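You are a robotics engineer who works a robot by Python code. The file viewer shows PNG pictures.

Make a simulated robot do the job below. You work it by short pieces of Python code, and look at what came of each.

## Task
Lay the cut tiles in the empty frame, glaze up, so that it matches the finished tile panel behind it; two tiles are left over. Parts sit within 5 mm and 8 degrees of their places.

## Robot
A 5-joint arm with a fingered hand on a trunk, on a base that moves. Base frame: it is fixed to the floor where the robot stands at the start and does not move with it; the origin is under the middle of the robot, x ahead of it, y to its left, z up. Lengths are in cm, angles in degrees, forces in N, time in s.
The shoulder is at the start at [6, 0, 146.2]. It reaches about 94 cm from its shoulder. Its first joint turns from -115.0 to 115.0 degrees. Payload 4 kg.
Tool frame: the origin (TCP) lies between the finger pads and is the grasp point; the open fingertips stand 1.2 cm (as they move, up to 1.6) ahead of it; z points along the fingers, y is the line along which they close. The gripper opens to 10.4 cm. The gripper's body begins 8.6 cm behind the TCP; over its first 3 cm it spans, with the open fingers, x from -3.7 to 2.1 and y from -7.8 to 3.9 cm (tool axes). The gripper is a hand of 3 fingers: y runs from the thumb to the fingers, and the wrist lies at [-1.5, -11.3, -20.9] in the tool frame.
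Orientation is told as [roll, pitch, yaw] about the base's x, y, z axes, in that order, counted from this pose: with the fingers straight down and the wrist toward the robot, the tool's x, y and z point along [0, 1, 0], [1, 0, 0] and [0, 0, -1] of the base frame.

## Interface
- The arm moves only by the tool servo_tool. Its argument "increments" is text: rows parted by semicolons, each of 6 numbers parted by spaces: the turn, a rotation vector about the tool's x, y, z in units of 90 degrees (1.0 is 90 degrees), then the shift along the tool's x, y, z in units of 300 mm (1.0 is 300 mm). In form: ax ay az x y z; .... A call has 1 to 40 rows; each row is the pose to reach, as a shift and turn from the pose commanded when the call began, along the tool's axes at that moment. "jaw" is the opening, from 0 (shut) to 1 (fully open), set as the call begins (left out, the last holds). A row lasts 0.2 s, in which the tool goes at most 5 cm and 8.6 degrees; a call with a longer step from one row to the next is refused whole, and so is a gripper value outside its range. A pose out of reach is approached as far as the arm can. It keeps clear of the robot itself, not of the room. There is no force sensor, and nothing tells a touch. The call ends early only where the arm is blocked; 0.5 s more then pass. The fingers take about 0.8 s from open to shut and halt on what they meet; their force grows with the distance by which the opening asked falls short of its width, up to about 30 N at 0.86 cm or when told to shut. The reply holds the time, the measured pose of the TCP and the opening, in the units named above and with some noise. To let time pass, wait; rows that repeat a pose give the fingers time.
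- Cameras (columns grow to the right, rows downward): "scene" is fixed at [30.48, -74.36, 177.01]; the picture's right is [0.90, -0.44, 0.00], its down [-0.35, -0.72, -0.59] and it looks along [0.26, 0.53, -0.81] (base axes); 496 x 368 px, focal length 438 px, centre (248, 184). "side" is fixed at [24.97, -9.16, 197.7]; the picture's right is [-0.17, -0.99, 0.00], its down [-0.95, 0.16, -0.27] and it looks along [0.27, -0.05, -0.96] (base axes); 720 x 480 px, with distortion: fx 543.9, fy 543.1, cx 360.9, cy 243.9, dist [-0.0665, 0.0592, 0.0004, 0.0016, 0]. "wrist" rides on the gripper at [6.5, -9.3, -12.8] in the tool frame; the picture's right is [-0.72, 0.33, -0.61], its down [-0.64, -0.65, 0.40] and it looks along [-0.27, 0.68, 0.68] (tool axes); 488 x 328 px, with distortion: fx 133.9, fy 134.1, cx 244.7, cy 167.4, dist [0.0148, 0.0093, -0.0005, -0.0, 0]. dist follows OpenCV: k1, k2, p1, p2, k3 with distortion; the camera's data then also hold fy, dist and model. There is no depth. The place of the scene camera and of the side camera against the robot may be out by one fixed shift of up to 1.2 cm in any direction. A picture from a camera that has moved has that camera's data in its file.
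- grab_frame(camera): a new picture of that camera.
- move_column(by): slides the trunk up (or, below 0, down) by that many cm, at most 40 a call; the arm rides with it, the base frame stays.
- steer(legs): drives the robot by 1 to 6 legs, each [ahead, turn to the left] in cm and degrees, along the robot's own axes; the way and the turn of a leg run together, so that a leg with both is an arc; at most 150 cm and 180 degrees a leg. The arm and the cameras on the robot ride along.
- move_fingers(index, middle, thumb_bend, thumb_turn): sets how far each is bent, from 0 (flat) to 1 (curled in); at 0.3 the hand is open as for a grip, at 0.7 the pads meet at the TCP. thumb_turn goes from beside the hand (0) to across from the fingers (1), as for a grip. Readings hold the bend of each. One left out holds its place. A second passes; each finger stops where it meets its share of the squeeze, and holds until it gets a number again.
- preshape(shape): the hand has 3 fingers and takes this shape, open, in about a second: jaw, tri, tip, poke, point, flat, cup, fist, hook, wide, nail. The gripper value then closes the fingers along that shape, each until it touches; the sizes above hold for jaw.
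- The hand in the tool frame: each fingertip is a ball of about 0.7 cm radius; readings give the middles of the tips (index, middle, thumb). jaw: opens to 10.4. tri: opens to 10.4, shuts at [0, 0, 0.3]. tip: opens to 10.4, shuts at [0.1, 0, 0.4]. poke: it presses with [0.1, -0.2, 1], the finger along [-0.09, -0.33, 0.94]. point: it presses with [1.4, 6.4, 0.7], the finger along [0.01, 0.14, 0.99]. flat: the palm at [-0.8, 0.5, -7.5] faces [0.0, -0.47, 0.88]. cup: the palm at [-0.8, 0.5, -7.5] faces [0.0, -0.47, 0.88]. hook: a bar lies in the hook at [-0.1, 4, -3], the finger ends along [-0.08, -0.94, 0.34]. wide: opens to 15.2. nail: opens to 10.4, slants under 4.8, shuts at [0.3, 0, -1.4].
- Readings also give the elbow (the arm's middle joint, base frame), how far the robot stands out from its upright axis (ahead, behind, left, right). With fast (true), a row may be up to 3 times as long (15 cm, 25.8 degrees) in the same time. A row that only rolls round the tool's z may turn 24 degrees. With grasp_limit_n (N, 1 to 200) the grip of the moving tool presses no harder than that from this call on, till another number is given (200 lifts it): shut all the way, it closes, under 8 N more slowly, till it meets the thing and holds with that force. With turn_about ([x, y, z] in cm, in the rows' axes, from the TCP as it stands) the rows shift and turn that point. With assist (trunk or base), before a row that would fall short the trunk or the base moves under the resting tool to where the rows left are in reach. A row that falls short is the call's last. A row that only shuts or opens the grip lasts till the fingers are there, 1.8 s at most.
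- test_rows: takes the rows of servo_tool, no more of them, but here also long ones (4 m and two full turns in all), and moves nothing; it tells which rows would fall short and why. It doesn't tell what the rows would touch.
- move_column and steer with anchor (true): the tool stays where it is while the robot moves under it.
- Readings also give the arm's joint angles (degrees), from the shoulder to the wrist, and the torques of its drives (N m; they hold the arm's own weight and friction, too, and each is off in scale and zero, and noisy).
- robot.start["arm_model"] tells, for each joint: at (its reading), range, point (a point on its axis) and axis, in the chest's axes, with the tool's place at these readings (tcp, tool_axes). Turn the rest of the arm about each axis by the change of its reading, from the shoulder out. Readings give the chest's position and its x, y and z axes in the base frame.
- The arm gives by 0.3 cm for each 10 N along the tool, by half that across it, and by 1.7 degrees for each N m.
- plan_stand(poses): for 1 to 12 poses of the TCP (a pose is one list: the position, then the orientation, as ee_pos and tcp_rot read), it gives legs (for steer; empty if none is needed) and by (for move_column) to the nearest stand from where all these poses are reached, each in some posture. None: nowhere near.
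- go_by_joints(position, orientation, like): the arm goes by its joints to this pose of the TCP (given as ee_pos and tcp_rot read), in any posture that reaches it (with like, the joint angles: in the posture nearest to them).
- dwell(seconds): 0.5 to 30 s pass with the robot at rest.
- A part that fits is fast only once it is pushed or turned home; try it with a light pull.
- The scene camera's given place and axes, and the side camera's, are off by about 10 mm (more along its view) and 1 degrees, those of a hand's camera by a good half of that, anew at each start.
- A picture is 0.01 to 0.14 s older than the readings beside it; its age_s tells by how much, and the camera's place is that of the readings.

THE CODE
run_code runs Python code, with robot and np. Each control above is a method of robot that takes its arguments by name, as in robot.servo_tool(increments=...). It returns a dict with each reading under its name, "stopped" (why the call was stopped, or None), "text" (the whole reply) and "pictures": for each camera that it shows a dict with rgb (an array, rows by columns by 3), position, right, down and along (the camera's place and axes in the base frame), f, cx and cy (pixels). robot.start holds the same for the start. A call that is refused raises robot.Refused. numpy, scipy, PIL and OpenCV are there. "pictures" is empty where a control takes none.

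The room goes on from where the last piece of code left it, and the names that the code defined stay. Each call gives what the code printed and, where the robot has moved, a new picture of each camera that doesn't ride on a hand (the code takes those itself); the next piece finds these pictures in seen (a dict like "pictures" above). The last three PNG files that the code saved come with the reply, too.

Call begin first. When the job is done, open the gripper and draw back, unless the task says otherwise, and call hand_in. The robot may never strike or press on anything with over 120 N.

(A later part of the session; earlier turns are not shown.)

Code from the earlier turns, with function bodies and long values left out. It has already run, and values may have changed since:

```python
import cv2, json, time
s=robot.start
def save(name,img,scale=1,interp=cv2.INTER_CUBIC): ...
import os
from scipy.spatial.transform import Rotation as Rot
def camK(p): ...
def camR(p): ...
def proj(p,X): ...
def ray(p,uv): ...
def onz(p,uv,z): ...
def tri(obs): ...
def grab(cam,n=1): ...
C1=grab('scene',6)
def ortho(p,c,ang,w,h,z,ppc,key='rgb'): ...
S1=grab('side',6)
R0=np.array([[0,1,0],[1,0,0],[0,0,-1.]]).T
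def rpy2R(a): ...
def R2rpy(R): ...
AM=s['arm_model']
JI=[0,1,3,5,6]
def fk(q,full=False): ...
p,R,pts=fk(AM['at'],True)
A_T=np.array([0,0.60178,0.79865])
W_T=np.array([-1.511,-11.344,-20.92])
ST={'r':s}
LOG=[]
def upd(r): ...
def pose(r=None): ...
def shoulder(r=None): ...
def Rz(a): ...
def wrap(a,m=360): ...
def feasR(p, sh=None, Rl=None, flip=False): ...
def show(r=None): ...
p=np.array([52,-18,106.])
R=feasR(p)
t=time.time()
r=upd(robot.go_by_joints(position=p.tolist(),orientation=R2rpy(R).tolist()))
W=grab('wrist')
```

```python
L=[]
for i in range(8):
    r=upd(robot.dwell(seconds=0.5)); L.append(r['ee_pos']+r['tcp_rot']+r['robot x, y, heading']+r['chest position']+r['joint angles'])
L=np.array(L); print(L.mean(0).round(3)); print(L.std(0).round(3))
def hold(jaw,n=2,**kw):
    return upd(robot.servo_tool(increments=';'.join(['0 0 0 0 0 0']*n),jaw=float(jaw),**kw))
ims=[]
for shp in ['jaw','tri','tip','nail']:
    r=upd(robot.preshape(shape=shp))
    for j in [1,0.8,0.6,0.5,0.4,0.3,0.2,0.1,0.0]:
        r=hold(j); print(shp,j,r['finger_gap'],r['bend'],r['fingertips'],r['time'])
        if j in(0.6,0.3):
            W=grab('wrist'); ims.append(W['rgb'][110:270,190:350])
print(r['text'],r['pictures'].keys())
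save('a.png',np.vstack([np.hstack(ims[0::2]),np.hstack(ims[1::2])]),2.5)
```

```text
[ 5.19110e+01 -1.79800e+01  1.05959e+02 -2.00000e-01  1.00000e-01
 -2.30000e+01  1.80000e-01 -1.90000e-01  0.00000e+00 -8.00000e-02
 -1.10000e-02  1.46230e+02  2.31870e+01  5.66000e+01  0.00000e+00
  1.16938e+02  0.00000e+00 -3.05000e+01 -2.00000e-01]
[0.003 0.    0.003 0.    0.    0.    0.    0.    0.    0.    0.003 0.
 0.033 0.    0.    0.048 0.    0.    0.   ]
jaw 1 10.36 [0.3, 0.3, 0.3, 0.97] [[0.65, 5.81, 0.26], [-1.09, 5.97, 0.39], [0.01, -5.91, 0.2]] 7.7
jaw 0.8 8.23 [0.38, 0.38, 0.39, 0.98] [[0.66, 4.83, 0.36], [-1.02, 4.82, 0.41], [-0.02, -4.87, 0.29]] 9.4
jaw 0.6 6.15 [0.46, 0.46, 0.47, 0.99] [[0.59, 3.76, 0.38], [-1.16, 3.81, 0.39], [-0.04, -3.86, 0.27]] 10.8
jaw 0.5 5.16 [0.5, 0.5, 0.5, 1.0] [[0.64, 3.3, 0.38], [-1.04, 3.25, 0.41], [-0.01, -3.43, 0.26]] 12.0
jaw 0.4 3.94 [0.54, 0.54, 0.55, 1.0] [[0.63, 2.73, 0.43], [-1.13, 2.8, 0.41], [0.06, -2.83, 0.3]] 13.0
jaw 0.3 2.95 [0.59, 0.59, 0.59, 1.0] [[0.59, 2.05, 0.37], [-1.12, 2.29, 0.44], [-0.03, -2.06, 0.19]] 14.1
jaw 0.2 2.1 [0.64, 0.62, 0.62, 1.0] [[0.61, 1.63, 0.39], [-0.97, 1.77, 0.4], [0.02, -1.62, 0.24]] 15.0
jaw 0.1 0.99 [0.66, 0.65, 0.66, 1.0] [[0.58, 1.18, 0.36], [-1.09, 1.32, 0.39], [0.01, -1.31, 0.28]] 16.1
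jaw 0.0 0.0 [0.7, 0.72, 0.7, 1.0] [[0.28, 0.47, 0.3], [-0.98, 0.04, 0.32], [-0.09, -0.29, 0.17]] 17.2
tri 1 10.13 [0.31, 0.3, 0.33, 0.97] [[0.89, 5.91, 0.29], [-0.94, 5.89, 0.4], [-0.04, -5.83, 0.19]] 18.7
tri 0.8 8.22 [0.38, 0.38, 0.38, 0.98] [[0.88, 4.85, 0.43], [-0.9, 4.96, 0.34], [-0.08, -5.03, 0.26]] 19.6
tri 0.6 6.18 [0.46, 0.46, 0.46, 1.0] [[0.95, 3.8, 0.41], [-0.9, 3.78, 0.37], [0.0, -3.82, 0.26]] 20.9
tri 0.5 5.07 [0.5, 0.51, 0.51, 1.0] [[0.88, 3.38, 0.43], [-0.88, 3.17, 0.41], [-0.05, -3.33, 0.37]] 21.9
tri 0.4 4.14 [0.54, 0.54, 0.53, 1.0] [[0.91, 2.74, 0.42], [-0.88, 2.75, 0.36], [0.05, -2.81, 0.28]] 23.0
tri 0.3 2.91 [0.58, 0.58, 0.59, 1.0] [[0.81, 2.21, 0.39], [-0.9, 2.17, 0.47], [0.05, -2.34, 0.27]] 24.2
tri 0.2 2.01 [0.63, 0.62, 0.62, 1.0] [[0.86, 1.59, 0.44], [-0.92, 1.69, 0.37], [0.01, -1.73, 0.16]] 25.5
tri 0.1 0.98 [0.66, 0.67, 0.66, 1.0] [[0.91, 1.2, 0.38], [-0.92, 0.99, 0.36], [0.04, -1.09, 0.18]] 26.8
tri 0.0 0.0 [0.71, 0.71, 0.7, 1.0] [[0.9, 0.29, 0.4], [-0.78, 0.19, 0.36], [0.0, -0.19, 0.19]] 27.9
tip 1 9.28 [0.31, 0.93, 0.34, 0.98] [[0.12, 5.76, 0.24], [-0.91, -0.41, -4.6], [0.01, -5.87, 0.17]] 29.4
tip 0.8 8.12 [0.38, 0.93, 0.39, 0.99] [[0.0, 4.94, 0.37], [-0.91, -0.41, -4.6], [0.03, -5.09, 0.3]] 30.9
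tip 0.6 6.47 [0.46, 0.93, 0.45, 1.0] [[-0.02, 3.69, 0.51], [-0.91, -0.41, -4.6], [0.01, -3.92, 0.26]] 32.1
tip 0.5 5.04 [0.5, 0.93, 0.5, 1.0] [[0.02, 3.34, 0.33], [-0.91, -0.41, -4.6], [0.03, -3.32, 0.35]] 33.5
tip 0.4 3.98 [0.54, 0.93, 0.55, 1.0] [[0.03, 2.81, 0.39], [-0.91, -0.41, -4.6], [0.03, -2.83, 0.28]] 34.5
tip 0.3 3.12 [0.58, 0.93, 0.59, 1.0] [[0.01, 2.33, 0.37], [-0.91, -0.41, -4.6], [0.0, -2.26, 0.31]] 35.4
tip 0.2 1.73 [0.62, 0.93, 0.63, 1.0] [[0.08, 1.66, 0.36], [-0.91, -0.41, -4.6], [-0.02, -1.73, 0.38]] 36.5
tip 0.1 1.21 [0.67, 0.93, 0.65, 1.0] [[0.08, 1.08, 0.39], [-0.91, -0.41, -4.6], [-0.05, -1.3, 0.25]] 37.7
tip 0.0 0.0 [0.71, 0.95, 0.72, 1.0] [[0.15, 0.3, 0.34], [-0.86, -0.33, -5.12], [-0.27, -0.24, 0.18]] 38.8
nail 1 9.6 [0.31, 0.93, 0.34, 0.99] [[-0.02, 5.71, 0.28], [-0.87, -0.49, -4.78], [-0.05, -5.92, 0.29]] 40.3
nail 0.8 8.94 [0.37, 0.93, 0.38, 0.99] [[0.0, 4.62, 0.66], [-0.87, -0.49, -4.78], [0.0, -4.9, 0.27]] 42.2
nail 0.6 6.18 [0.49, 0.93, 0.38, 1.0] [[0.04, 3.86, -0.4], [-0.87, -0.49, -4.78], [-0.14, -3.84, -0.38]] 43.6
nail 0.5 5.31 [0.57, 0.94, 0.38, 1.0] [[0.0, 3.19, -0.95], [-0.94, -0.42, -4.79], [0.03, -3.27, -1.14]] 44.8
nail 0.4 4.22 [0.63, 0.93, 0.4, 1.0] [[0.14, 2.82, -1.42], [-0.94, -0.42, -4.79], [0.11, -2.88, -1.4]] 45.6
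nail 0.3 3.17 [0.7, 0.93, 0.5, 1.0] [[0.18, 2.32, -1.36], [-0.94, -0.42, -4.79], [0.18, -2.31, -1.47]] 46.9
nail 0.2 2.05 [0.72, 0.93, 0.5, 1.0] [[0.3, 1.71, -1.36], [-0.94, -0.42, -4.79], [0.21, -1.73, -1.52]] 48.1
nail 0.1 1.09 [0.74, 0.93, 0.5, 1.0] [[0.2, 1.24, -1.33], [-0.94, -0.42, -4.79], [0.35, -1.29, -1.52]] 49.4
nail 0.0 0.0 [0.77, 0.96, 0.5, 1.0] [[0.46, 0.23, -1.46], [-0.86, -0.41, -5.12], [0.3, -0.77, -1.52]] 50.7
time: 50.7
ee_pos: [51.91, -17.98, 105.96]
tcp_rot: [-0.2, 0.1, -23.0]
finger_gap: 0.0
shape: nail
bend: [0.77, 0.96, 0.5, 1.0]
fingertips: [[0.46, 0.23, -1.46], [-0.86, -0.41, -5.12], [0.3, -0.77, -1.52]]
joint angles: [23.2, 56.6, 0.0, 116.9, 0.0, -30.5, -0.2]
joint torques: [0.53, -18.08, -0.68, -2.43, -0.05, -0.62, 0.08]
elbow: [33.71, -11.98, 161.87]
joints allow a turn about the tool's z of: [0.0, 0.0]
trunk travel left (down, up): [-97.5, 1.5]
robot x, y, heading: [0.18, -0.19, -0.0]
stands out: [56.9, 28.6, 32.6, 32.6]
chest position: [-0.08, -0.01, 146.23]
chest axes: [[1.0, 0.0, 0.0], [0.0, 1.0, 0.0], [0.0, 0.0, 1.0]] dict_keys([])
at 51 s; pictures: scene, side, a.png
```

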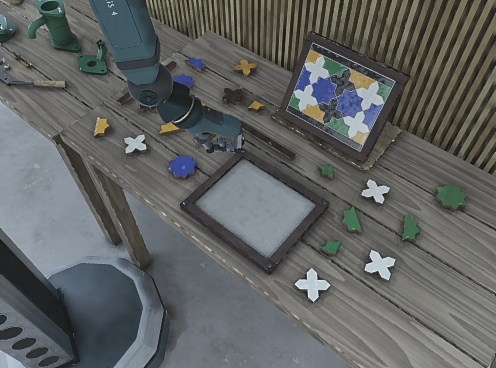

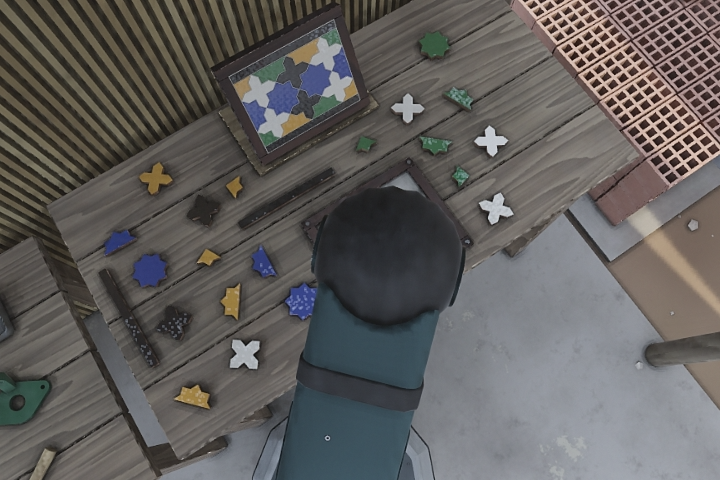

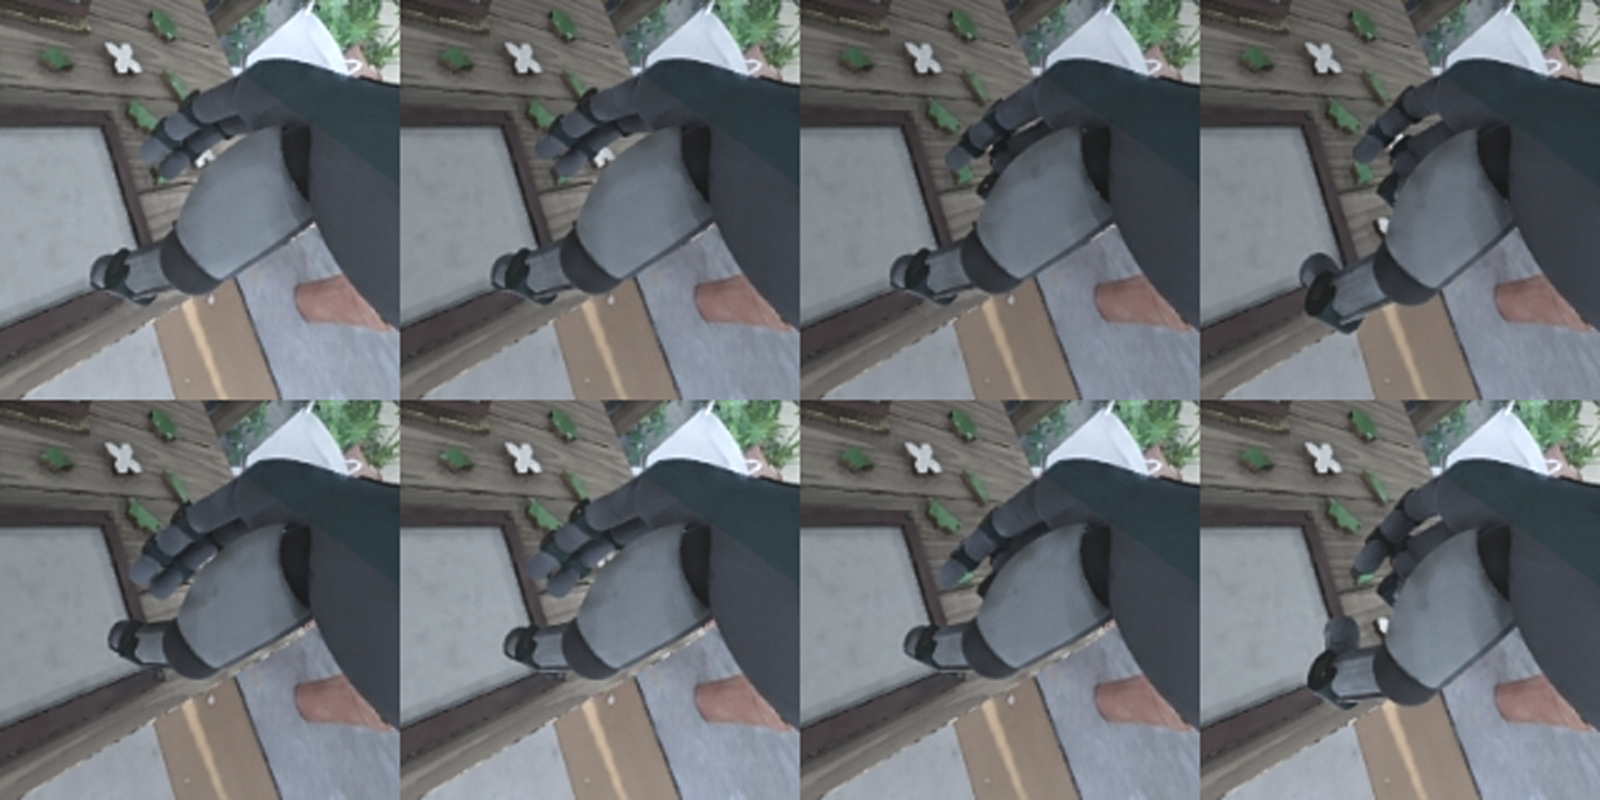

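```python
def rows_txt(poses,base=None):
    p0,Rb=base or pose(); out=[]
    for p,R in poses:
        rv=Rot.from_matrix(Rb.T@R).as_rotvec(degrees=True)/90; d=Rb.T@(np.array(p)-p0)/30
        out.append(' '.join('%.6f'%v for v in np.r_[rv,d]))
    return ';'.join(out)
def isflip(R=None,p=None):
    if R is None: p,R=pose()
    a=R@A_T; d=p[:2]-shoulder()[:2]; return a[:2]@d<0
def path(p1,Rl=None,step=3.0,astep=6.,flip=None,start=None):
    p0,Rc=start or pose(); p1=np.array(p1,float)
    flip=isflip(Rc,p0) if flip is None else flip
    R1=feasR(p1,Rl=Rl,flip=flip)
    rv=Rot.from_matrix(Rc.T@R1).as_rotvec()
    n=int(max(1,np.ceil(np.linalg.norm(p1-p0)/step),np.ceil(np.degrees(np.linalg.norm(rv))/astep)))
    P=[]
    for i in range(1,n+1):
        f=i/n; p=p0+(p1-p0)*f; R=Rc@Rot.from_rotvec(rv*f).as_matrix()
        P.append((p,feasR(p,Rl=R,flip=flip)))
    return P
def run_rows(P,**kw):
    for i in range(0,len(P),39):
        Q=P[i:i+39]
        r=upd(robot.servo_tool(increments=rows_txt(Q+[Q[-1]]),**kw))
        if r.get('stopped'): break
    return r
def move(p1,Rl=None,step=3.0,verbose=False,**kw):
    P=path(p1,Rl,step); r=run_rows(P,**kw)
    p,R=pose(); e=p-P[-1][0]; ea=Rot.from_matrix(R@P[-1][1].T).as_rotvec(degrees=True)
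    if verbose or np.abs(e).max()>0.4: print('move err',e.round(2),ea.round(2))
    return r
TA=24.0
def T2W(u,v,z=0,c=(68,-12)):
    a=np.radians(TA); return np.array([c[0]+u*np.sin(a)+v*np.cos(a),c[1]-u*np.cos(a)+v*np.sin(a),z])
def W2T(p,c=(68,-12)):
    a=np.radians(TA); d=np.array(p)[...,:2]-np.array(c); return np.stack([d[...,0]*np.sin(a)-d[...,1]*np.cos(a),d[...,0]*np.cos(a)+d[...,1]*np.sin(a)],-1)
def wgrab(n=1):
    W=grab('wrist',n); W['tp'],W['tR']=pose(); W['rd']=LOG[-1]; return W
upd(robot.preshape(shape='tip')); hold(0.5)
CAL=[]
for q in [(52,-18,96),(50,-40,94),(58,-30,92),(62,-10,94),(50,-5,92),(45,8,94),(58,10,92),(55,22,95),(40,20,93),(38,0,100)]:
    move(q,verbose=True); CAL.append(wgrab())
show()
save('a.png',np.vstack([np.hstack([c['rgb'] for c in CAL[i:i+3]]) for i in (0,3,6)]))
W=CAL[-1]; print(W['tR'].T@(W['position']-W['tp']), (camR(W)@W['tR']).round(4))
W=CAL[0]; print(W['tR'].T@(W['position']-W['tp']), (camR(W)@W['tR']).round(4))
```

```text
move err [-0.12  0.07  0.1 ] [-0.14  0.17  0.08]
move err [ 0.32  0.22 -0.24] [ 0.29 -0.28 -0.14]
move err [-0.24 -0.32  0.14] [-0.03  0.14 -0.32]
move err [ 0.2  -0.01 -0.3 ] [-0.06 -0.29  0.15]
move err [-0.06  0.24  0.2 ] [-0.    0.    0.07]
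move err [-0.34 -0.12 -0.21] [-0.03  0.2   0.15]
move err [0.2  0.13 0.42] [-0.13  0.18  0.2 ]
move err [-0.12 -0.38  0.23] [ 0.3  -0.2  -0.42]
move err [ 0.19  0.26 -0.07] [ 0.09 -0.18  0.13]
move err [-0.19 -0.36  0.  ] [-0.29  0.21 -0.1 ]
{'time': 70.5, 'ee_pos': [37.81, -0.36, 100.0], 'tcp_rot': [-0.3, 0.2, -2.8], 'finger_gap': 5.14, 'joint angles': [3.1, 70.1, 0.0, 136.6, 0.0, -63.4, -0.4], 'robot x, y, heading': [0.18, -0.19, -0.0], 'chest position': [-0.09, -0.05, 146.23]}
[  6.59860781  -9.10104805 -12.80303478] [[-0.7194  0.3278 -0.6123]
 [-0.6418 -0.6507  0.4057]
 [-0.2654  0.6849  0.6786]]
[  6.51235115  -9.24737603 -12.6966893 ] [[-0.7219  0.3245 -0.6112]
 [-0.6389 -0.6519  0.4085]
 [-0.2659  0.6854  0.6779]]
at 71 s; pictures: scene, side, a.png
```

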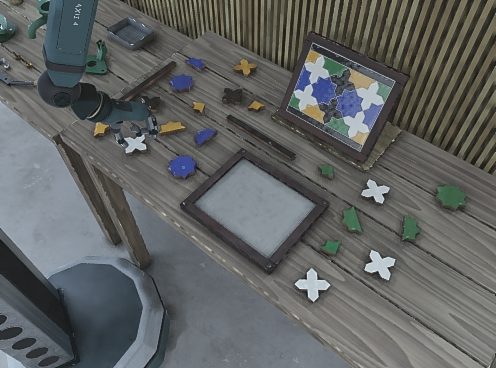

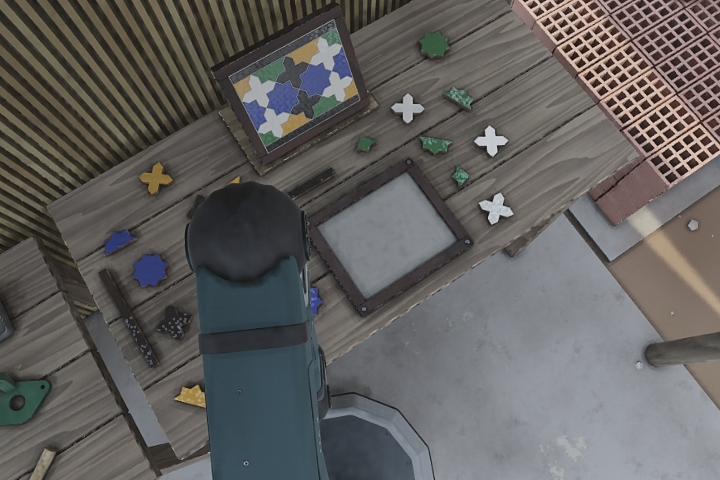

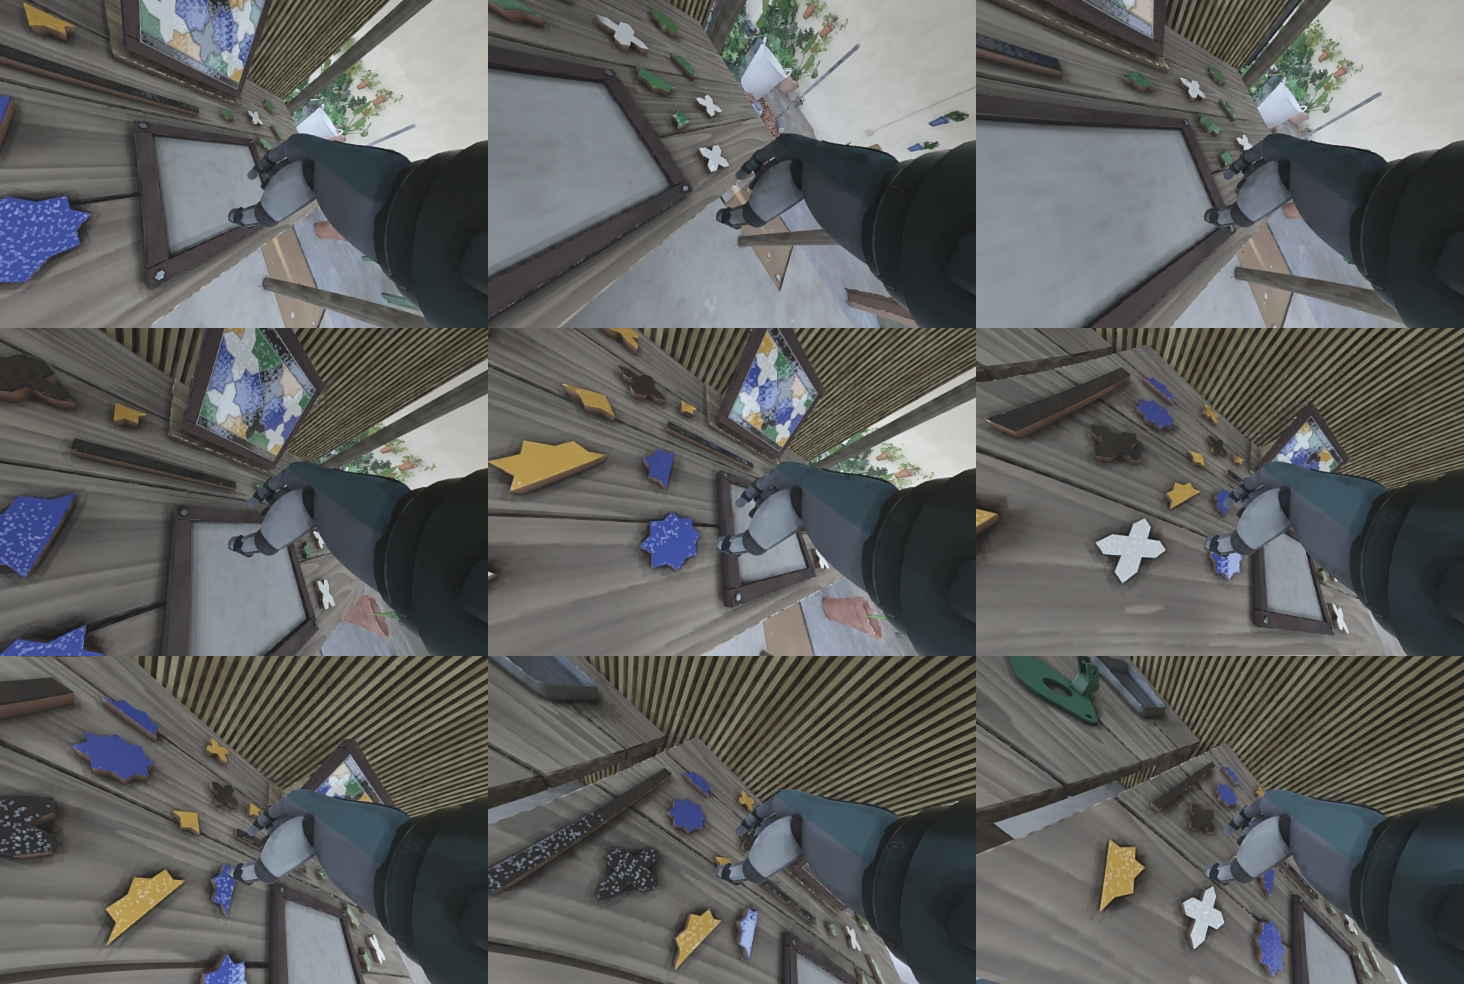

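```python
for W in CAL: print((W['tR'].T@(W['position']-W['tp'])).round(2), Rot.from_matrix(camR(W)@W['tR']@(camR(CAL[0])@CAL[0]['tR']).T).as_rotvec(degrees=True).round(2))
move((50,-15,98)); 
def rep(tag):
    W=grab('wrist'); r=ST['r']; print(tag,r['time'],r['ee_pos'],r['tcp_rot'],W['position'],W['along'],r['chest position'][2])
rep('m')
for i in range(3):
    upd(robot.dwell(seconds=0.5)); rep('d')
for d in [(0,0,.1)]*4+[(0,0,-.1)]*4+[(0,.1,0)]*4+[(0,-.1,0)]*4+[(.1,0,0)]*4+[(-.1,0,0)]*4:
    upd(robot.servo_tool(increments=';'.join(['0 0 0 %f %f %f'%tuple(np.array(d)/30)]*3))); rep(d)
```

```text
[  6.51  -9.25 -12.7 ] [0. 0. 0.]
[  6.58  -9.24 -12.86] [ 0.31 -0.26  0.07]
[  6.49  -9.19 -12.77] [ 0.15 -0.16  0.27]
[  6.58  -9.18 -12.77] [ 0.09 -0.11  0.28]
[  6.47  -9.4  -12.77] [0.18 0.03 0.24]
[  6.66  -9.41 -12.71] [ 0.12 -0.16  0.1 ]
[  6.62  -9.16 -12.66] [ 0.15 -0.08  0.15]
[  6.5   -9.12 -12.7 ] [ 0.16 -0.    0.27]
[  6.44  -9.31 -12.7 ] [ 0.1  -0.1   0.11]
[  6.6  -9.1 -12.8] [0.02 0.05 0.24]
move err [ 0.44 -0.03 -0.38] [-0.07 -0.19 -0.11]
m 72.6 [50.44, -15.03, 97.62] [0.0, -0.2, -20.7] [ 43.99  -5.67 110.33] [ 0.5456 -0.4926 -0.678 ] 146.23
d 73.1 [50.45, -15.06, 97.62] [0.0, -0.2, -20.7] [ 43.99  -5.69 110.33] [ 0.5457 -0.4928 -0.6777] 146.23
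d 73.6 [50.44, -15.06, 97.62] [0.0, -0.2, -20.7] [ 43.99  -5.69 110.33] [ 0.5457 -0.4927 -0.6778] 146.23
d 74.1 [50.45, -15.06, 97.62] [0.0, -0.2, -20.7] [ 43.99  -5.69 110.33] [ 0.5458 -0.4927 -0.6778] 146.23
(0, 0, 0.1) 74.9 [50.27, -14.95, 97.57] [0.0, -0.2, -20.7] [ 43.8   -5.62 110.33] [ 0.5462 -0.4915 -0.6783] 146.23
(0, 0, 0.1) 75.6 [50.19, -14.96, 97.67] [0.1, -0.2, -20.7] [ 43.84  -5.59 110.23] [ 0.5481 -0.4918 -0.6766] 146.23
(0, 0, 0.1) 76.3 [50.2, -14.94, 97.35] [0.0, -0.2, -20.7] [ 43.89  -5.47 110.14] [ 0.5474 -0.4918 -0.6771] 146.23
(0, 0, 0.1) 77.0 [50.18, -14.86, 97.2] [0.1, -0.2, -20.4] [ 43.85  -5.45 110.1 ] [ 0.5466 -0.4908 -0.6784] 146.23
(0, 0, -0.1) 77.7 [50.3, -14.69, 97.36] [0.1, -0.2, -20.4] [ 43.93  -5.5  110.21] [ 0.548  -0.4916 -0.6768] 146.23
(0, 0, -0.1) 78.4 [50.18, -14.86, 97.56] [0.1, -0.2, -20.4] [ 43.73  -5.5  110.4 ] [ 0.5473 -0.4914 -0.6774] 146.23
(0, 0, -0.1) 79.1 [50.36, -14.88, 97.59] [0.1, -0.2, -20.4] [ 43.88  -5.48 110.49] [ 0.5476 -0.4916 -0.6771] 146.23
(0, 0, -0.1) 79.8 [50.24, -14.82, 97.71] [0.1, -0.2, -20.4] [ 43.92  -5.48 110.6 ] [ 0.5489 -0.4912 -0.6764] 146.23
(0, 0.1, 0) 80.5 [50.33, -14.78, 97.71] [0.1, -0.2, -20.4] [ 43.91  -5.47 110.52] [ 0.5495 -0.4899 -0.6768] 146.23
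(0, 0.1, 0) 81.2 [50.35, -14.85, 97.87] [0.1, -0.2, -20.4] [ 44.    -5.46 110.71] [ 0.5484 -0.4896 -0.6779] 146.23
(0, 0.1, 0) 81.9 [50.6, -14.98, 97.86] [0.1, -0.2, -20.4] [ 44.08  -5.55 110.57] [ 0.5481 -0.4896 -0.6781] 146.23
(0, 0.1, 0) 82.6 [50.63, -15.03, 97.84] [0.1, -0.2, -20.4] [ 44.24  -5.55 110.56] [ 0.5482 -0.4912 -0.6769] 146.23
(0, -0.1, 0) 83.3 [50.45, -14.83, 97.8] [0.1, -0.2, -20.4] [ 44.2   -5.56 110.57] [ 0.5487 -0.4904 -0.6771] 146.23
(0, -0.1, 0) 84.0 [50.41, -14.79, 97.84] [0.1, -0.2, -20.4] [ 44.    -5.45 110.61] [ 0.5471 -0.4901 -0.6786] 146.23
(0, -0.1, 0) 84.7 [50.3, -14.73, 97.82] [0.1, -0.2, -20.4] [ 43.92  -5.52 110.6 ] [ 0.5491 -0.4895 -0.6772] 146.23
(0, -0.1, 0) 85.4 [50.21, -14.68, 97.84] [0.2, -0.2, -20.4] [ 43.84  -5.44 110.64] [ 0.5497 -0.4891 -0.6773] 146.23
(0.1, 0, 0) 86.1 [50.3, -14.5, 97.75] [0.2, -0.2, -20.4] [ 43.81  -5.31 110.56] [ 0.5485 -0.4881 -0.6788] 146.23
(0.1, 0, 0) 86.8 [50.3, -14.49, 97.75] [0.2, -0.2, -20.4] [ 43.82  -5.3  110.56] [ 0.5485 -0.4881 -0.6788] 146.23
(0.1, 0, 0) 87.5 [50.31, -14.52, 97.79] [0.3, -0.2, -20.4] [ 43.91  -5.24 110.47] [ 0.5487 -0.4874 -0.6792] 146.23
(0.1, 0, 0) 88.2 [50.38, -14.39, 97.93] [0.3, -0.2, -20.4] [ 43.88  -5.13 110.66] [ 0.5489 -0.4871 -0.6792] 146.23
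(-0.1, 0, 0) 88.9 [50.27, -14.47, 97.73] [0.3, -0.2, -20.4] [ 43.96  -5.23 110.55] [ 0.5491 -0.4871 -0.6792] 146.23
(-0.1, 0, 0) 89.6 [50.27, -14.62, 97.8] [0.1, -0.1, -20.4] [ 43.79  -5.28 110.6 ] [ 0.5502 -0.4877 -0.6779] 146.23
(-0.1, 0, 0) 90.3 [50.27, -14.62, 97.79] [0.2, -0.1, -20.4] [ 43.79  -5.28 110.6 ] [ 0.5502 -0.4877 -0.6779] 146.23
(-0.1, 0, 0) 91.0 [50.31, -14.94, 97.74] [0.0, -0.1, -20.4] [ 43.81  -5.35 110.57] [ 0.547  -0.49   -0.6787] 146.23
at 91 s; pictures: scene, side
```

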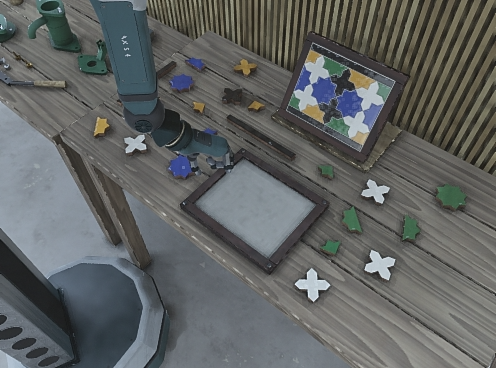

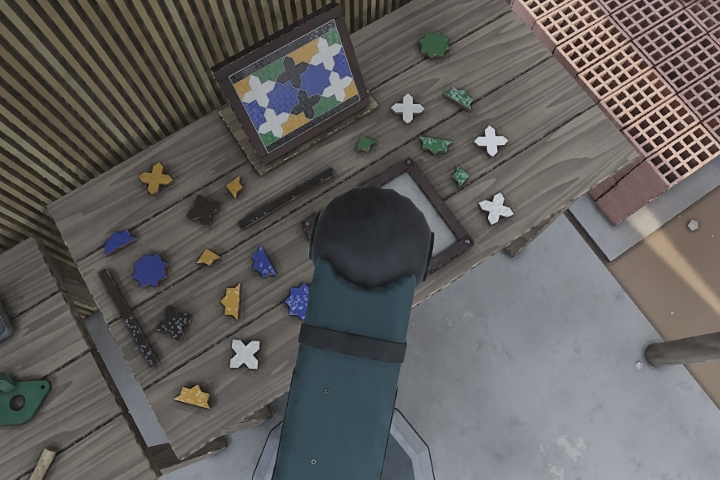

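```python
def gam(im,g=0.7): return (255*(im/255.)**g).astype(np.uint8)
save('a.png',gam(CAL[4]['rgb'][30:300,0:330]),4.5)
save('b.png',gam(CAL[5]['rgb'][20:280,0:300]),4.5)
save('c.png',gam(CAL[1]['rgb'][0:300,0:330]),4)
```

```text
at 91 s; pictures: a.png, b.png, c.png
```

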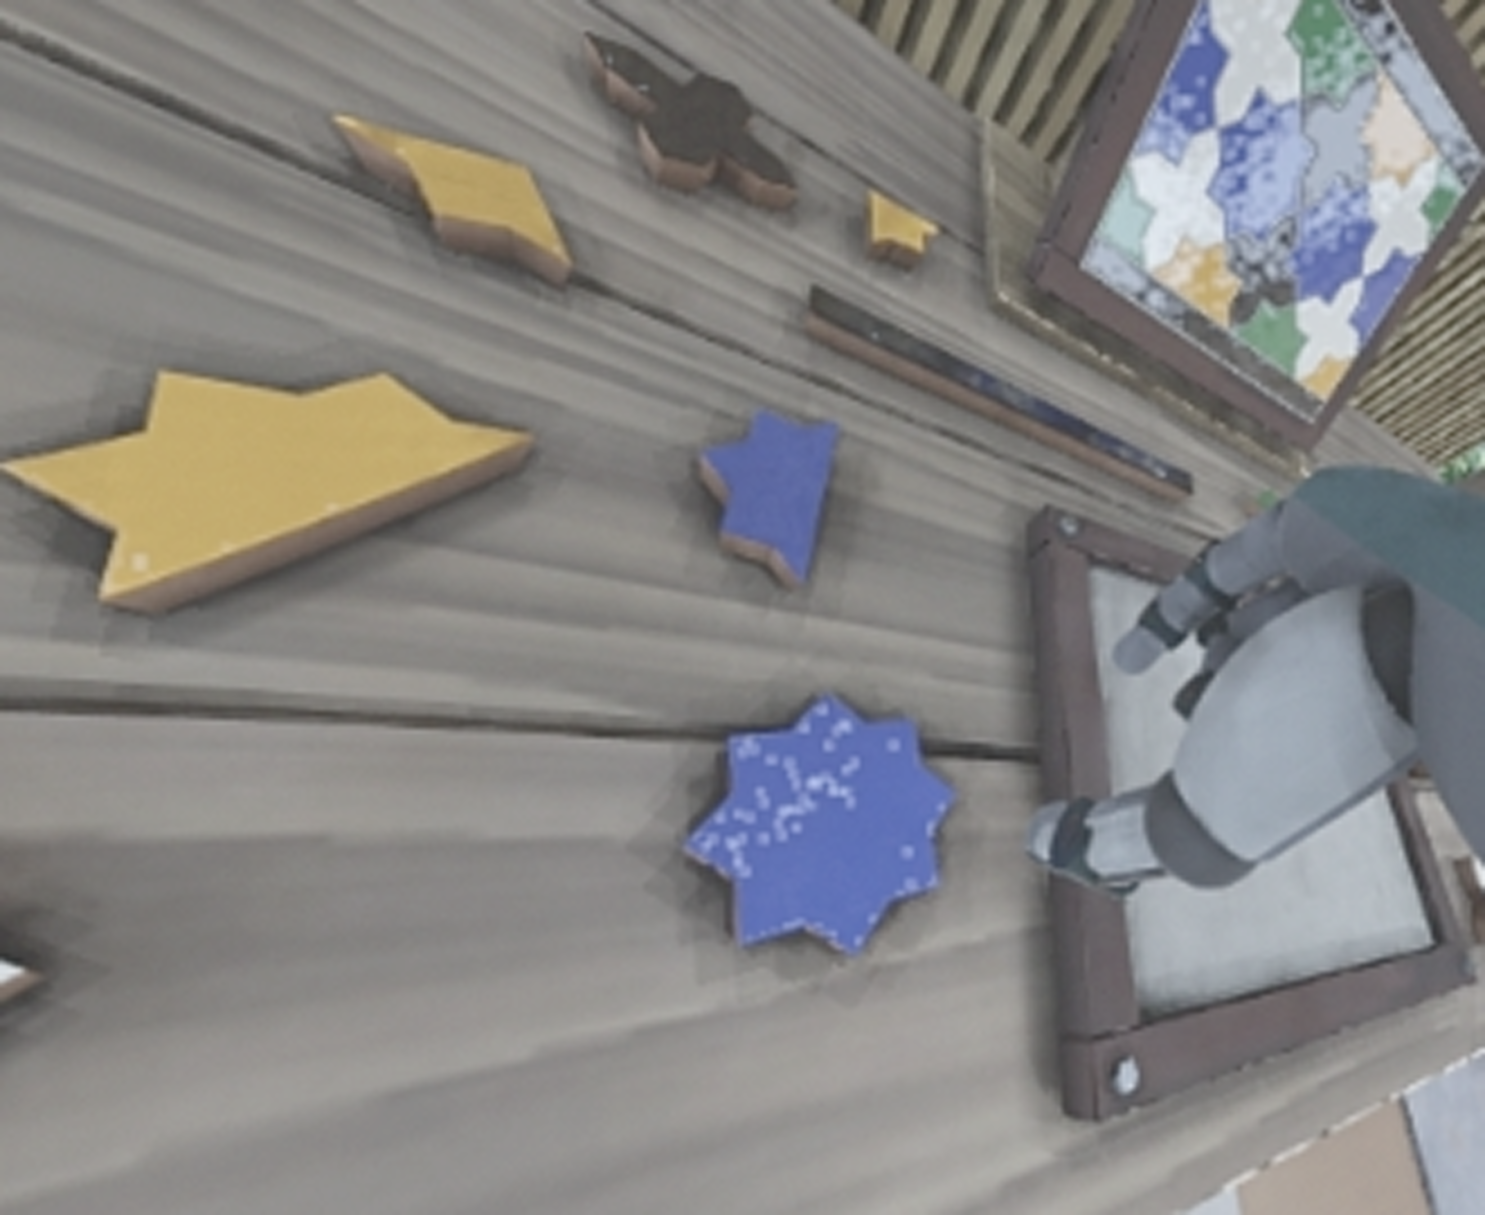

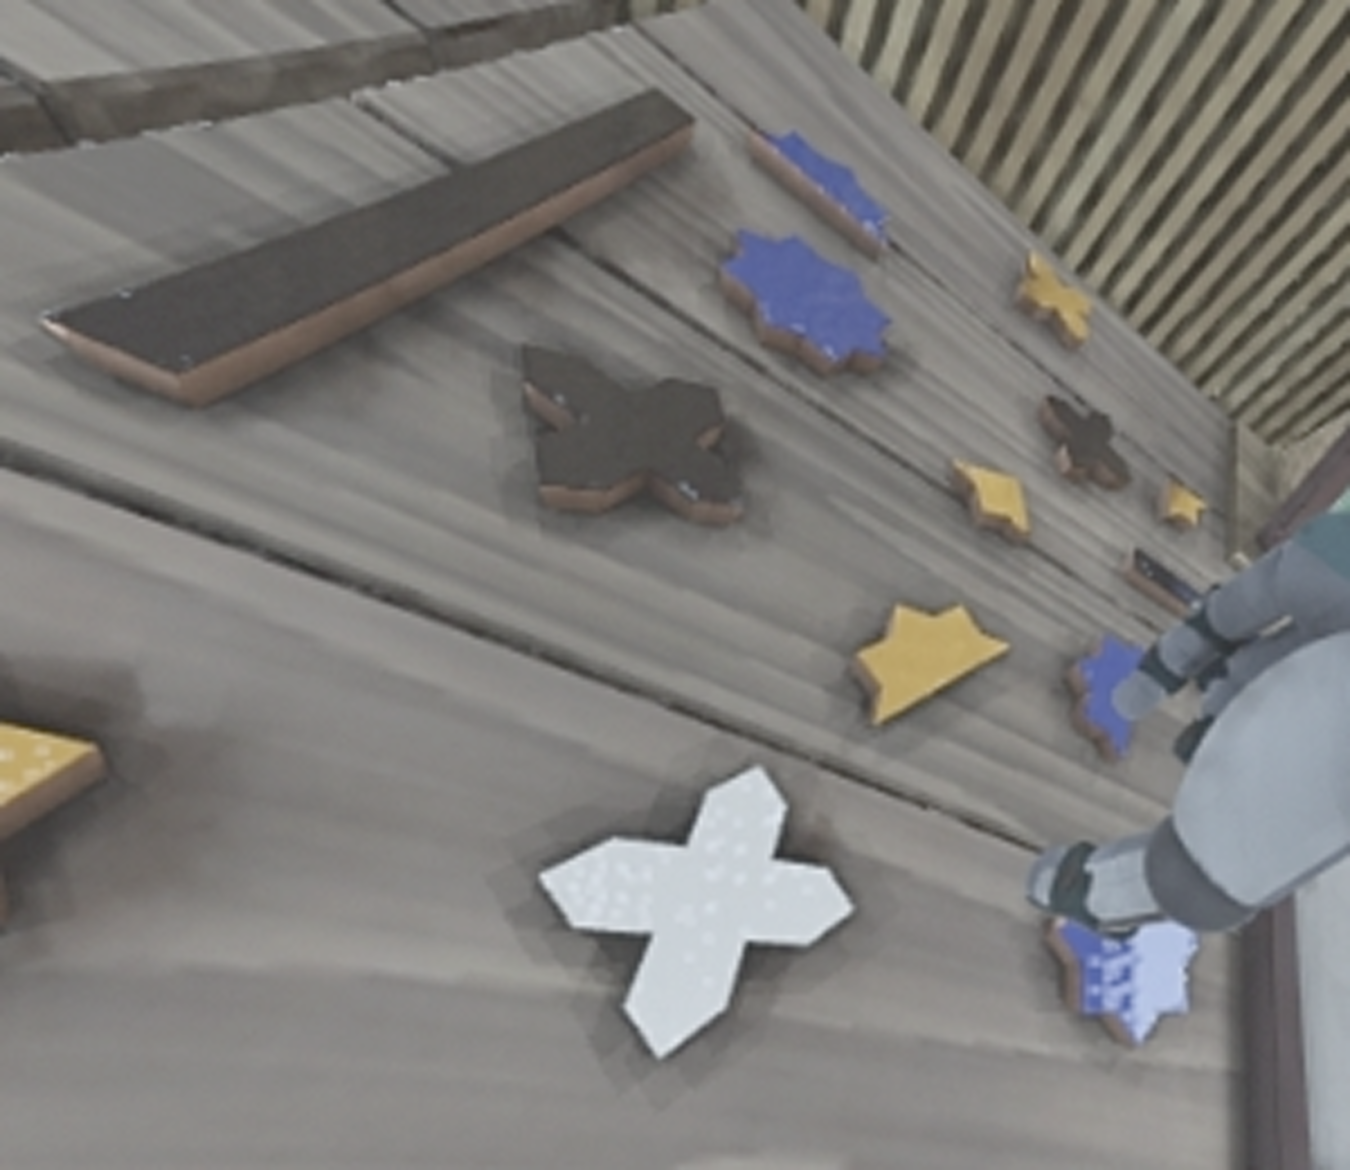

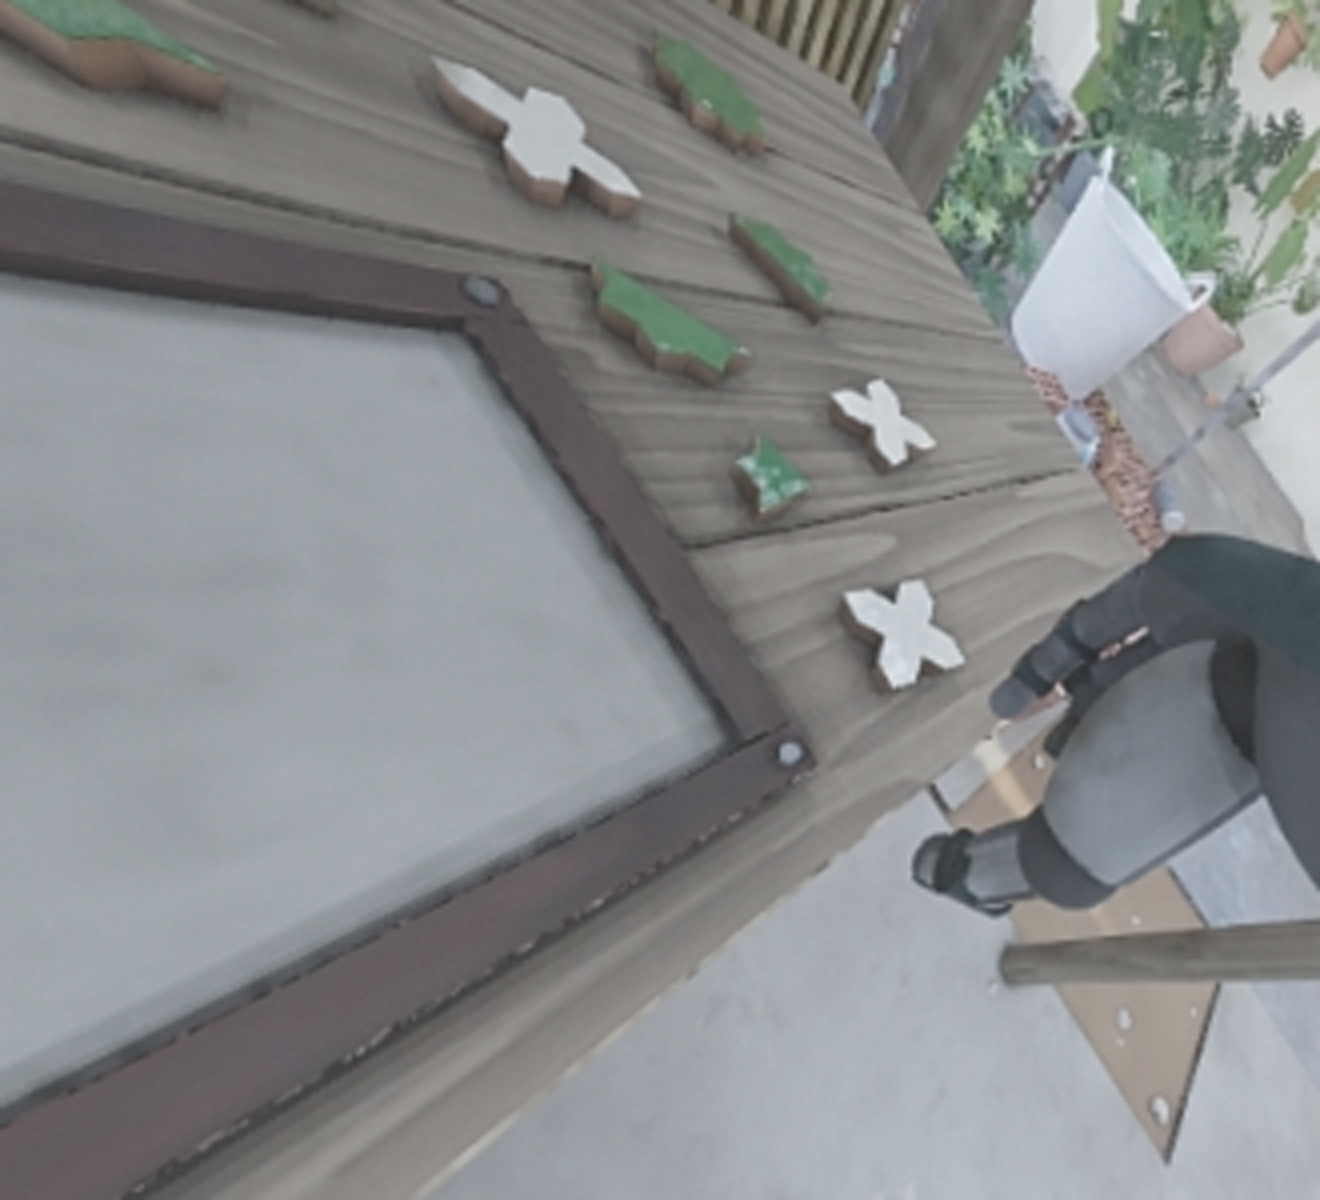

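```python
from scipy.ndimage import map_coordinates, gaussian_filter
G={'P':8.0,'g':0.12,'sw':1.8,'zt':85.4,'th':1.2}
def nominal(kind,G=G):
    R=G['P']/2; a=R*0.70711; b=R-a
    q=[(R,0),(a,b),(a,a),(b,a)]
    def rep(q,ks): 
        return [tuple(np.array([[np.cos(k*np.pi/2),-np.sin(k*np.pi/2)],[np.sin(k*np.pi/2),np.cos(k*np.pi/2)]])@np.array(v)) for k in ks for v in q]
    if kind=='star': V=rep(q,range(4))
    elif kind=='cross': V=rep([(R,0),(a,b),(b,b),(b,a)],range(4))
    elif kind=='half': V=rep(q,[3,0])+[(0,R)]     # points to +x
    elif kind=='quarter': V=[(0,0)]+q+[(0,R)]     # body in +x,+y
    elif kind=='strip': L=1.5*G['P']; w=G['sw']/2; V=[(L,-w),(L,w),(-L,w),(-L,-w)]
    return np.array(V,float)
def inset(V,d):
    e=np.roll(V,-1,0)-V; e/=np.linalg.norm(e,axis=1)[:,None]; n=np.c_[e[:,1],-e[:,0]]; n0=np.roll(n,1,0)
    return V-d*(n+n0)/(1+(n*n0).sum(1))[:,None]
def poly(kind,G=G): return inset(nominal(kind,G),G['g']/2)
def r2(a): a=np.radians(a); return np.array([[np.cos(a),-np.sin(a)],[np.sin(a),np.cos(a)]])
def place3(V,ps,z): return np.c_[V@r2(ps[2]).T+np.array(ps[:2]),np.full(len(V),z)]
def score(im,col):
    im=im.astype(np.float32); R,Gc,B=im[...,0],im[...,1],im[...,2]
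    return {'blue':np.clip((B-R-5)/45,0,1),'green':np.clip((Gc-R-3)/25,0,1),'orange':np.clip(((R+Gc)/2-B-25)/35,0,1),'white':np.clip((B-125)/40,0,1),'black':np.clip((85-R)/30,0,1)}[col]
init=[('blueA','half','blue',178,235,90),('blueB','half','blue',510,500,180),('orA','half','orange',380,555,147),('orB','half','orange',142,722,44),
('grA','half','green',1237,390,22),('grB','half','green',1112,456,227),('qoA','quarter','orange',518,238,-86),('qoB','quarter','orange',378,375,-147),
('qgA','quarter','green',932,325,-143),('qgB','quarter','green',1123,607,100),('stA','star','blue',215,343,0),('stB','star','blue',527,652,0),('stG','star','green',1300,185,0),
('w1','cross','white',322,687,7),('w2','cross','white',1127,728,42),('w3','cross','white',1243,550,55),('w4','cross','white',1100,325,52),('k1','cross','black',428,270,-12),('k2','cross','black',203,508,-10),('xo','cross','orange',356,106,45),
('s1','strip','black',647,370,-1),('s2','strip','black',103,424,90)]
O=ortho(S1,[68,-12],24,120,70,85.4,13)
TL={}
for nm,kind,col,px,py,ang in init:
    sc=score(O,col); best=None
    x0,y0=px-175,py-175
    big=np.pad(sc,200)[y0+200:y0+550,x0+200:x0+550]
    for a in np.arange(ang-(24 if kind!='strip' else 3),ang+(24 if kind!='strip' else 3),1.0):
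        V=poly(kind)@r2(a).T; m=np.zeros((330,330),np.uint8); m2=m.copy()
        cv2.fillPoly(m,[np.round((np.c_[V[:,0],-V[:,1]]*13+165)*16).astype(np.int32)],1,shift=4)
        m2=cv2.dilate(m,np.ones((9,9))); T=(2*m.astype(np.float32)-m2)
        res=cv2.matchTemplate(big,T,cv2.TM_CCORR); _,mx,_,loc=cv2.minMaxLoc(res)
        if best is None or mx>best[0]: best=(mx,a,x0+loc[0]+165,y0+loc[1]+165)
    u=(best[2]-780+.5)/13; v=-(best[3]-455+.5)/13
    TL[nm]=dict(kind=kind,col=col,ps=np.r_[T2W(u,v)[:2],best[1]+TA-90],z=None)
    print(nm,round(u,1),round(v,1),best[1])
def overlay(p,polys,scale=3,crop=None,g=0.8,cols=None):
    im=gam(p['rgb'],g); im=cv2.resize(im,None,fx=scale,fy=scale,interpolation=cv2.INTER_CUBIC)
    for i,X in enumerate(polys):
        Y=(X-p['position'])@camR(p).T
        if (Y[:,2]<1).any() or (np.hypot(Y[:,0],Y[:,1])/Y[:,2]>2.6).any(): continue
        Xd=np.concatenate([np.linspace(X[k],X[(k+1)%len(X)],6)[:-1] for k in range(len(X))])
        uv=(proj(p,Xd)+.5)*scale-.5
        cv2.polylines(im,[np.round(uv*16).astype(np.int32)],True,cols[i] if cols else (255,0,0),1,cv2.LINE_AA,4)
    if crop is not None: im=im[int(crop[1]*scale):int(crop[3]*scale),int(crop[0]*scale):int(crop[2]*scale)]
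    return im
def tpoly(t): return place3(poly(t['kind']),t['ps'],t['z'] if t['z'] is not None else G['zt'])
save('a.png',overlay(S1,[tpoly(t) for t in TL.values()],3.5,(80,10,530,430)))
```

```text
blueA -46.4 17.0 87.0
blueB -20.9 -3.6 175.0
orA -30.8 -7.8 145.0
orB -49.2 -20.6 44.0
grA 35.3 5.0 23.0
grB 25.5 -0.0 228.0
qoA -20.2 16.5 -85.0
qoB -31.0 6.1 -152.0
qgA 11.7 10.0 -143.0
qgB 26.6 -11.4 107.0
stA -43.5 8.7 -8.0
stB -19.4 -15.2 8.0
stG 40.1 20.7 -5.0
w1 -35.3 -17.9 9.0
w2 26.7 -21.0 37.0
w3 35.7 -7.4 58.0
w4 24.7 10.0 55.0
k1 -27.6 14.3 -12.0
k2 -44.0 -3.3 -32.0
xo -32.6 26.9 50.0
s1 -10.0 6.9 -1.0
s2 -52.5 2.5 90.0
at 91 s; pictures: a.png
```

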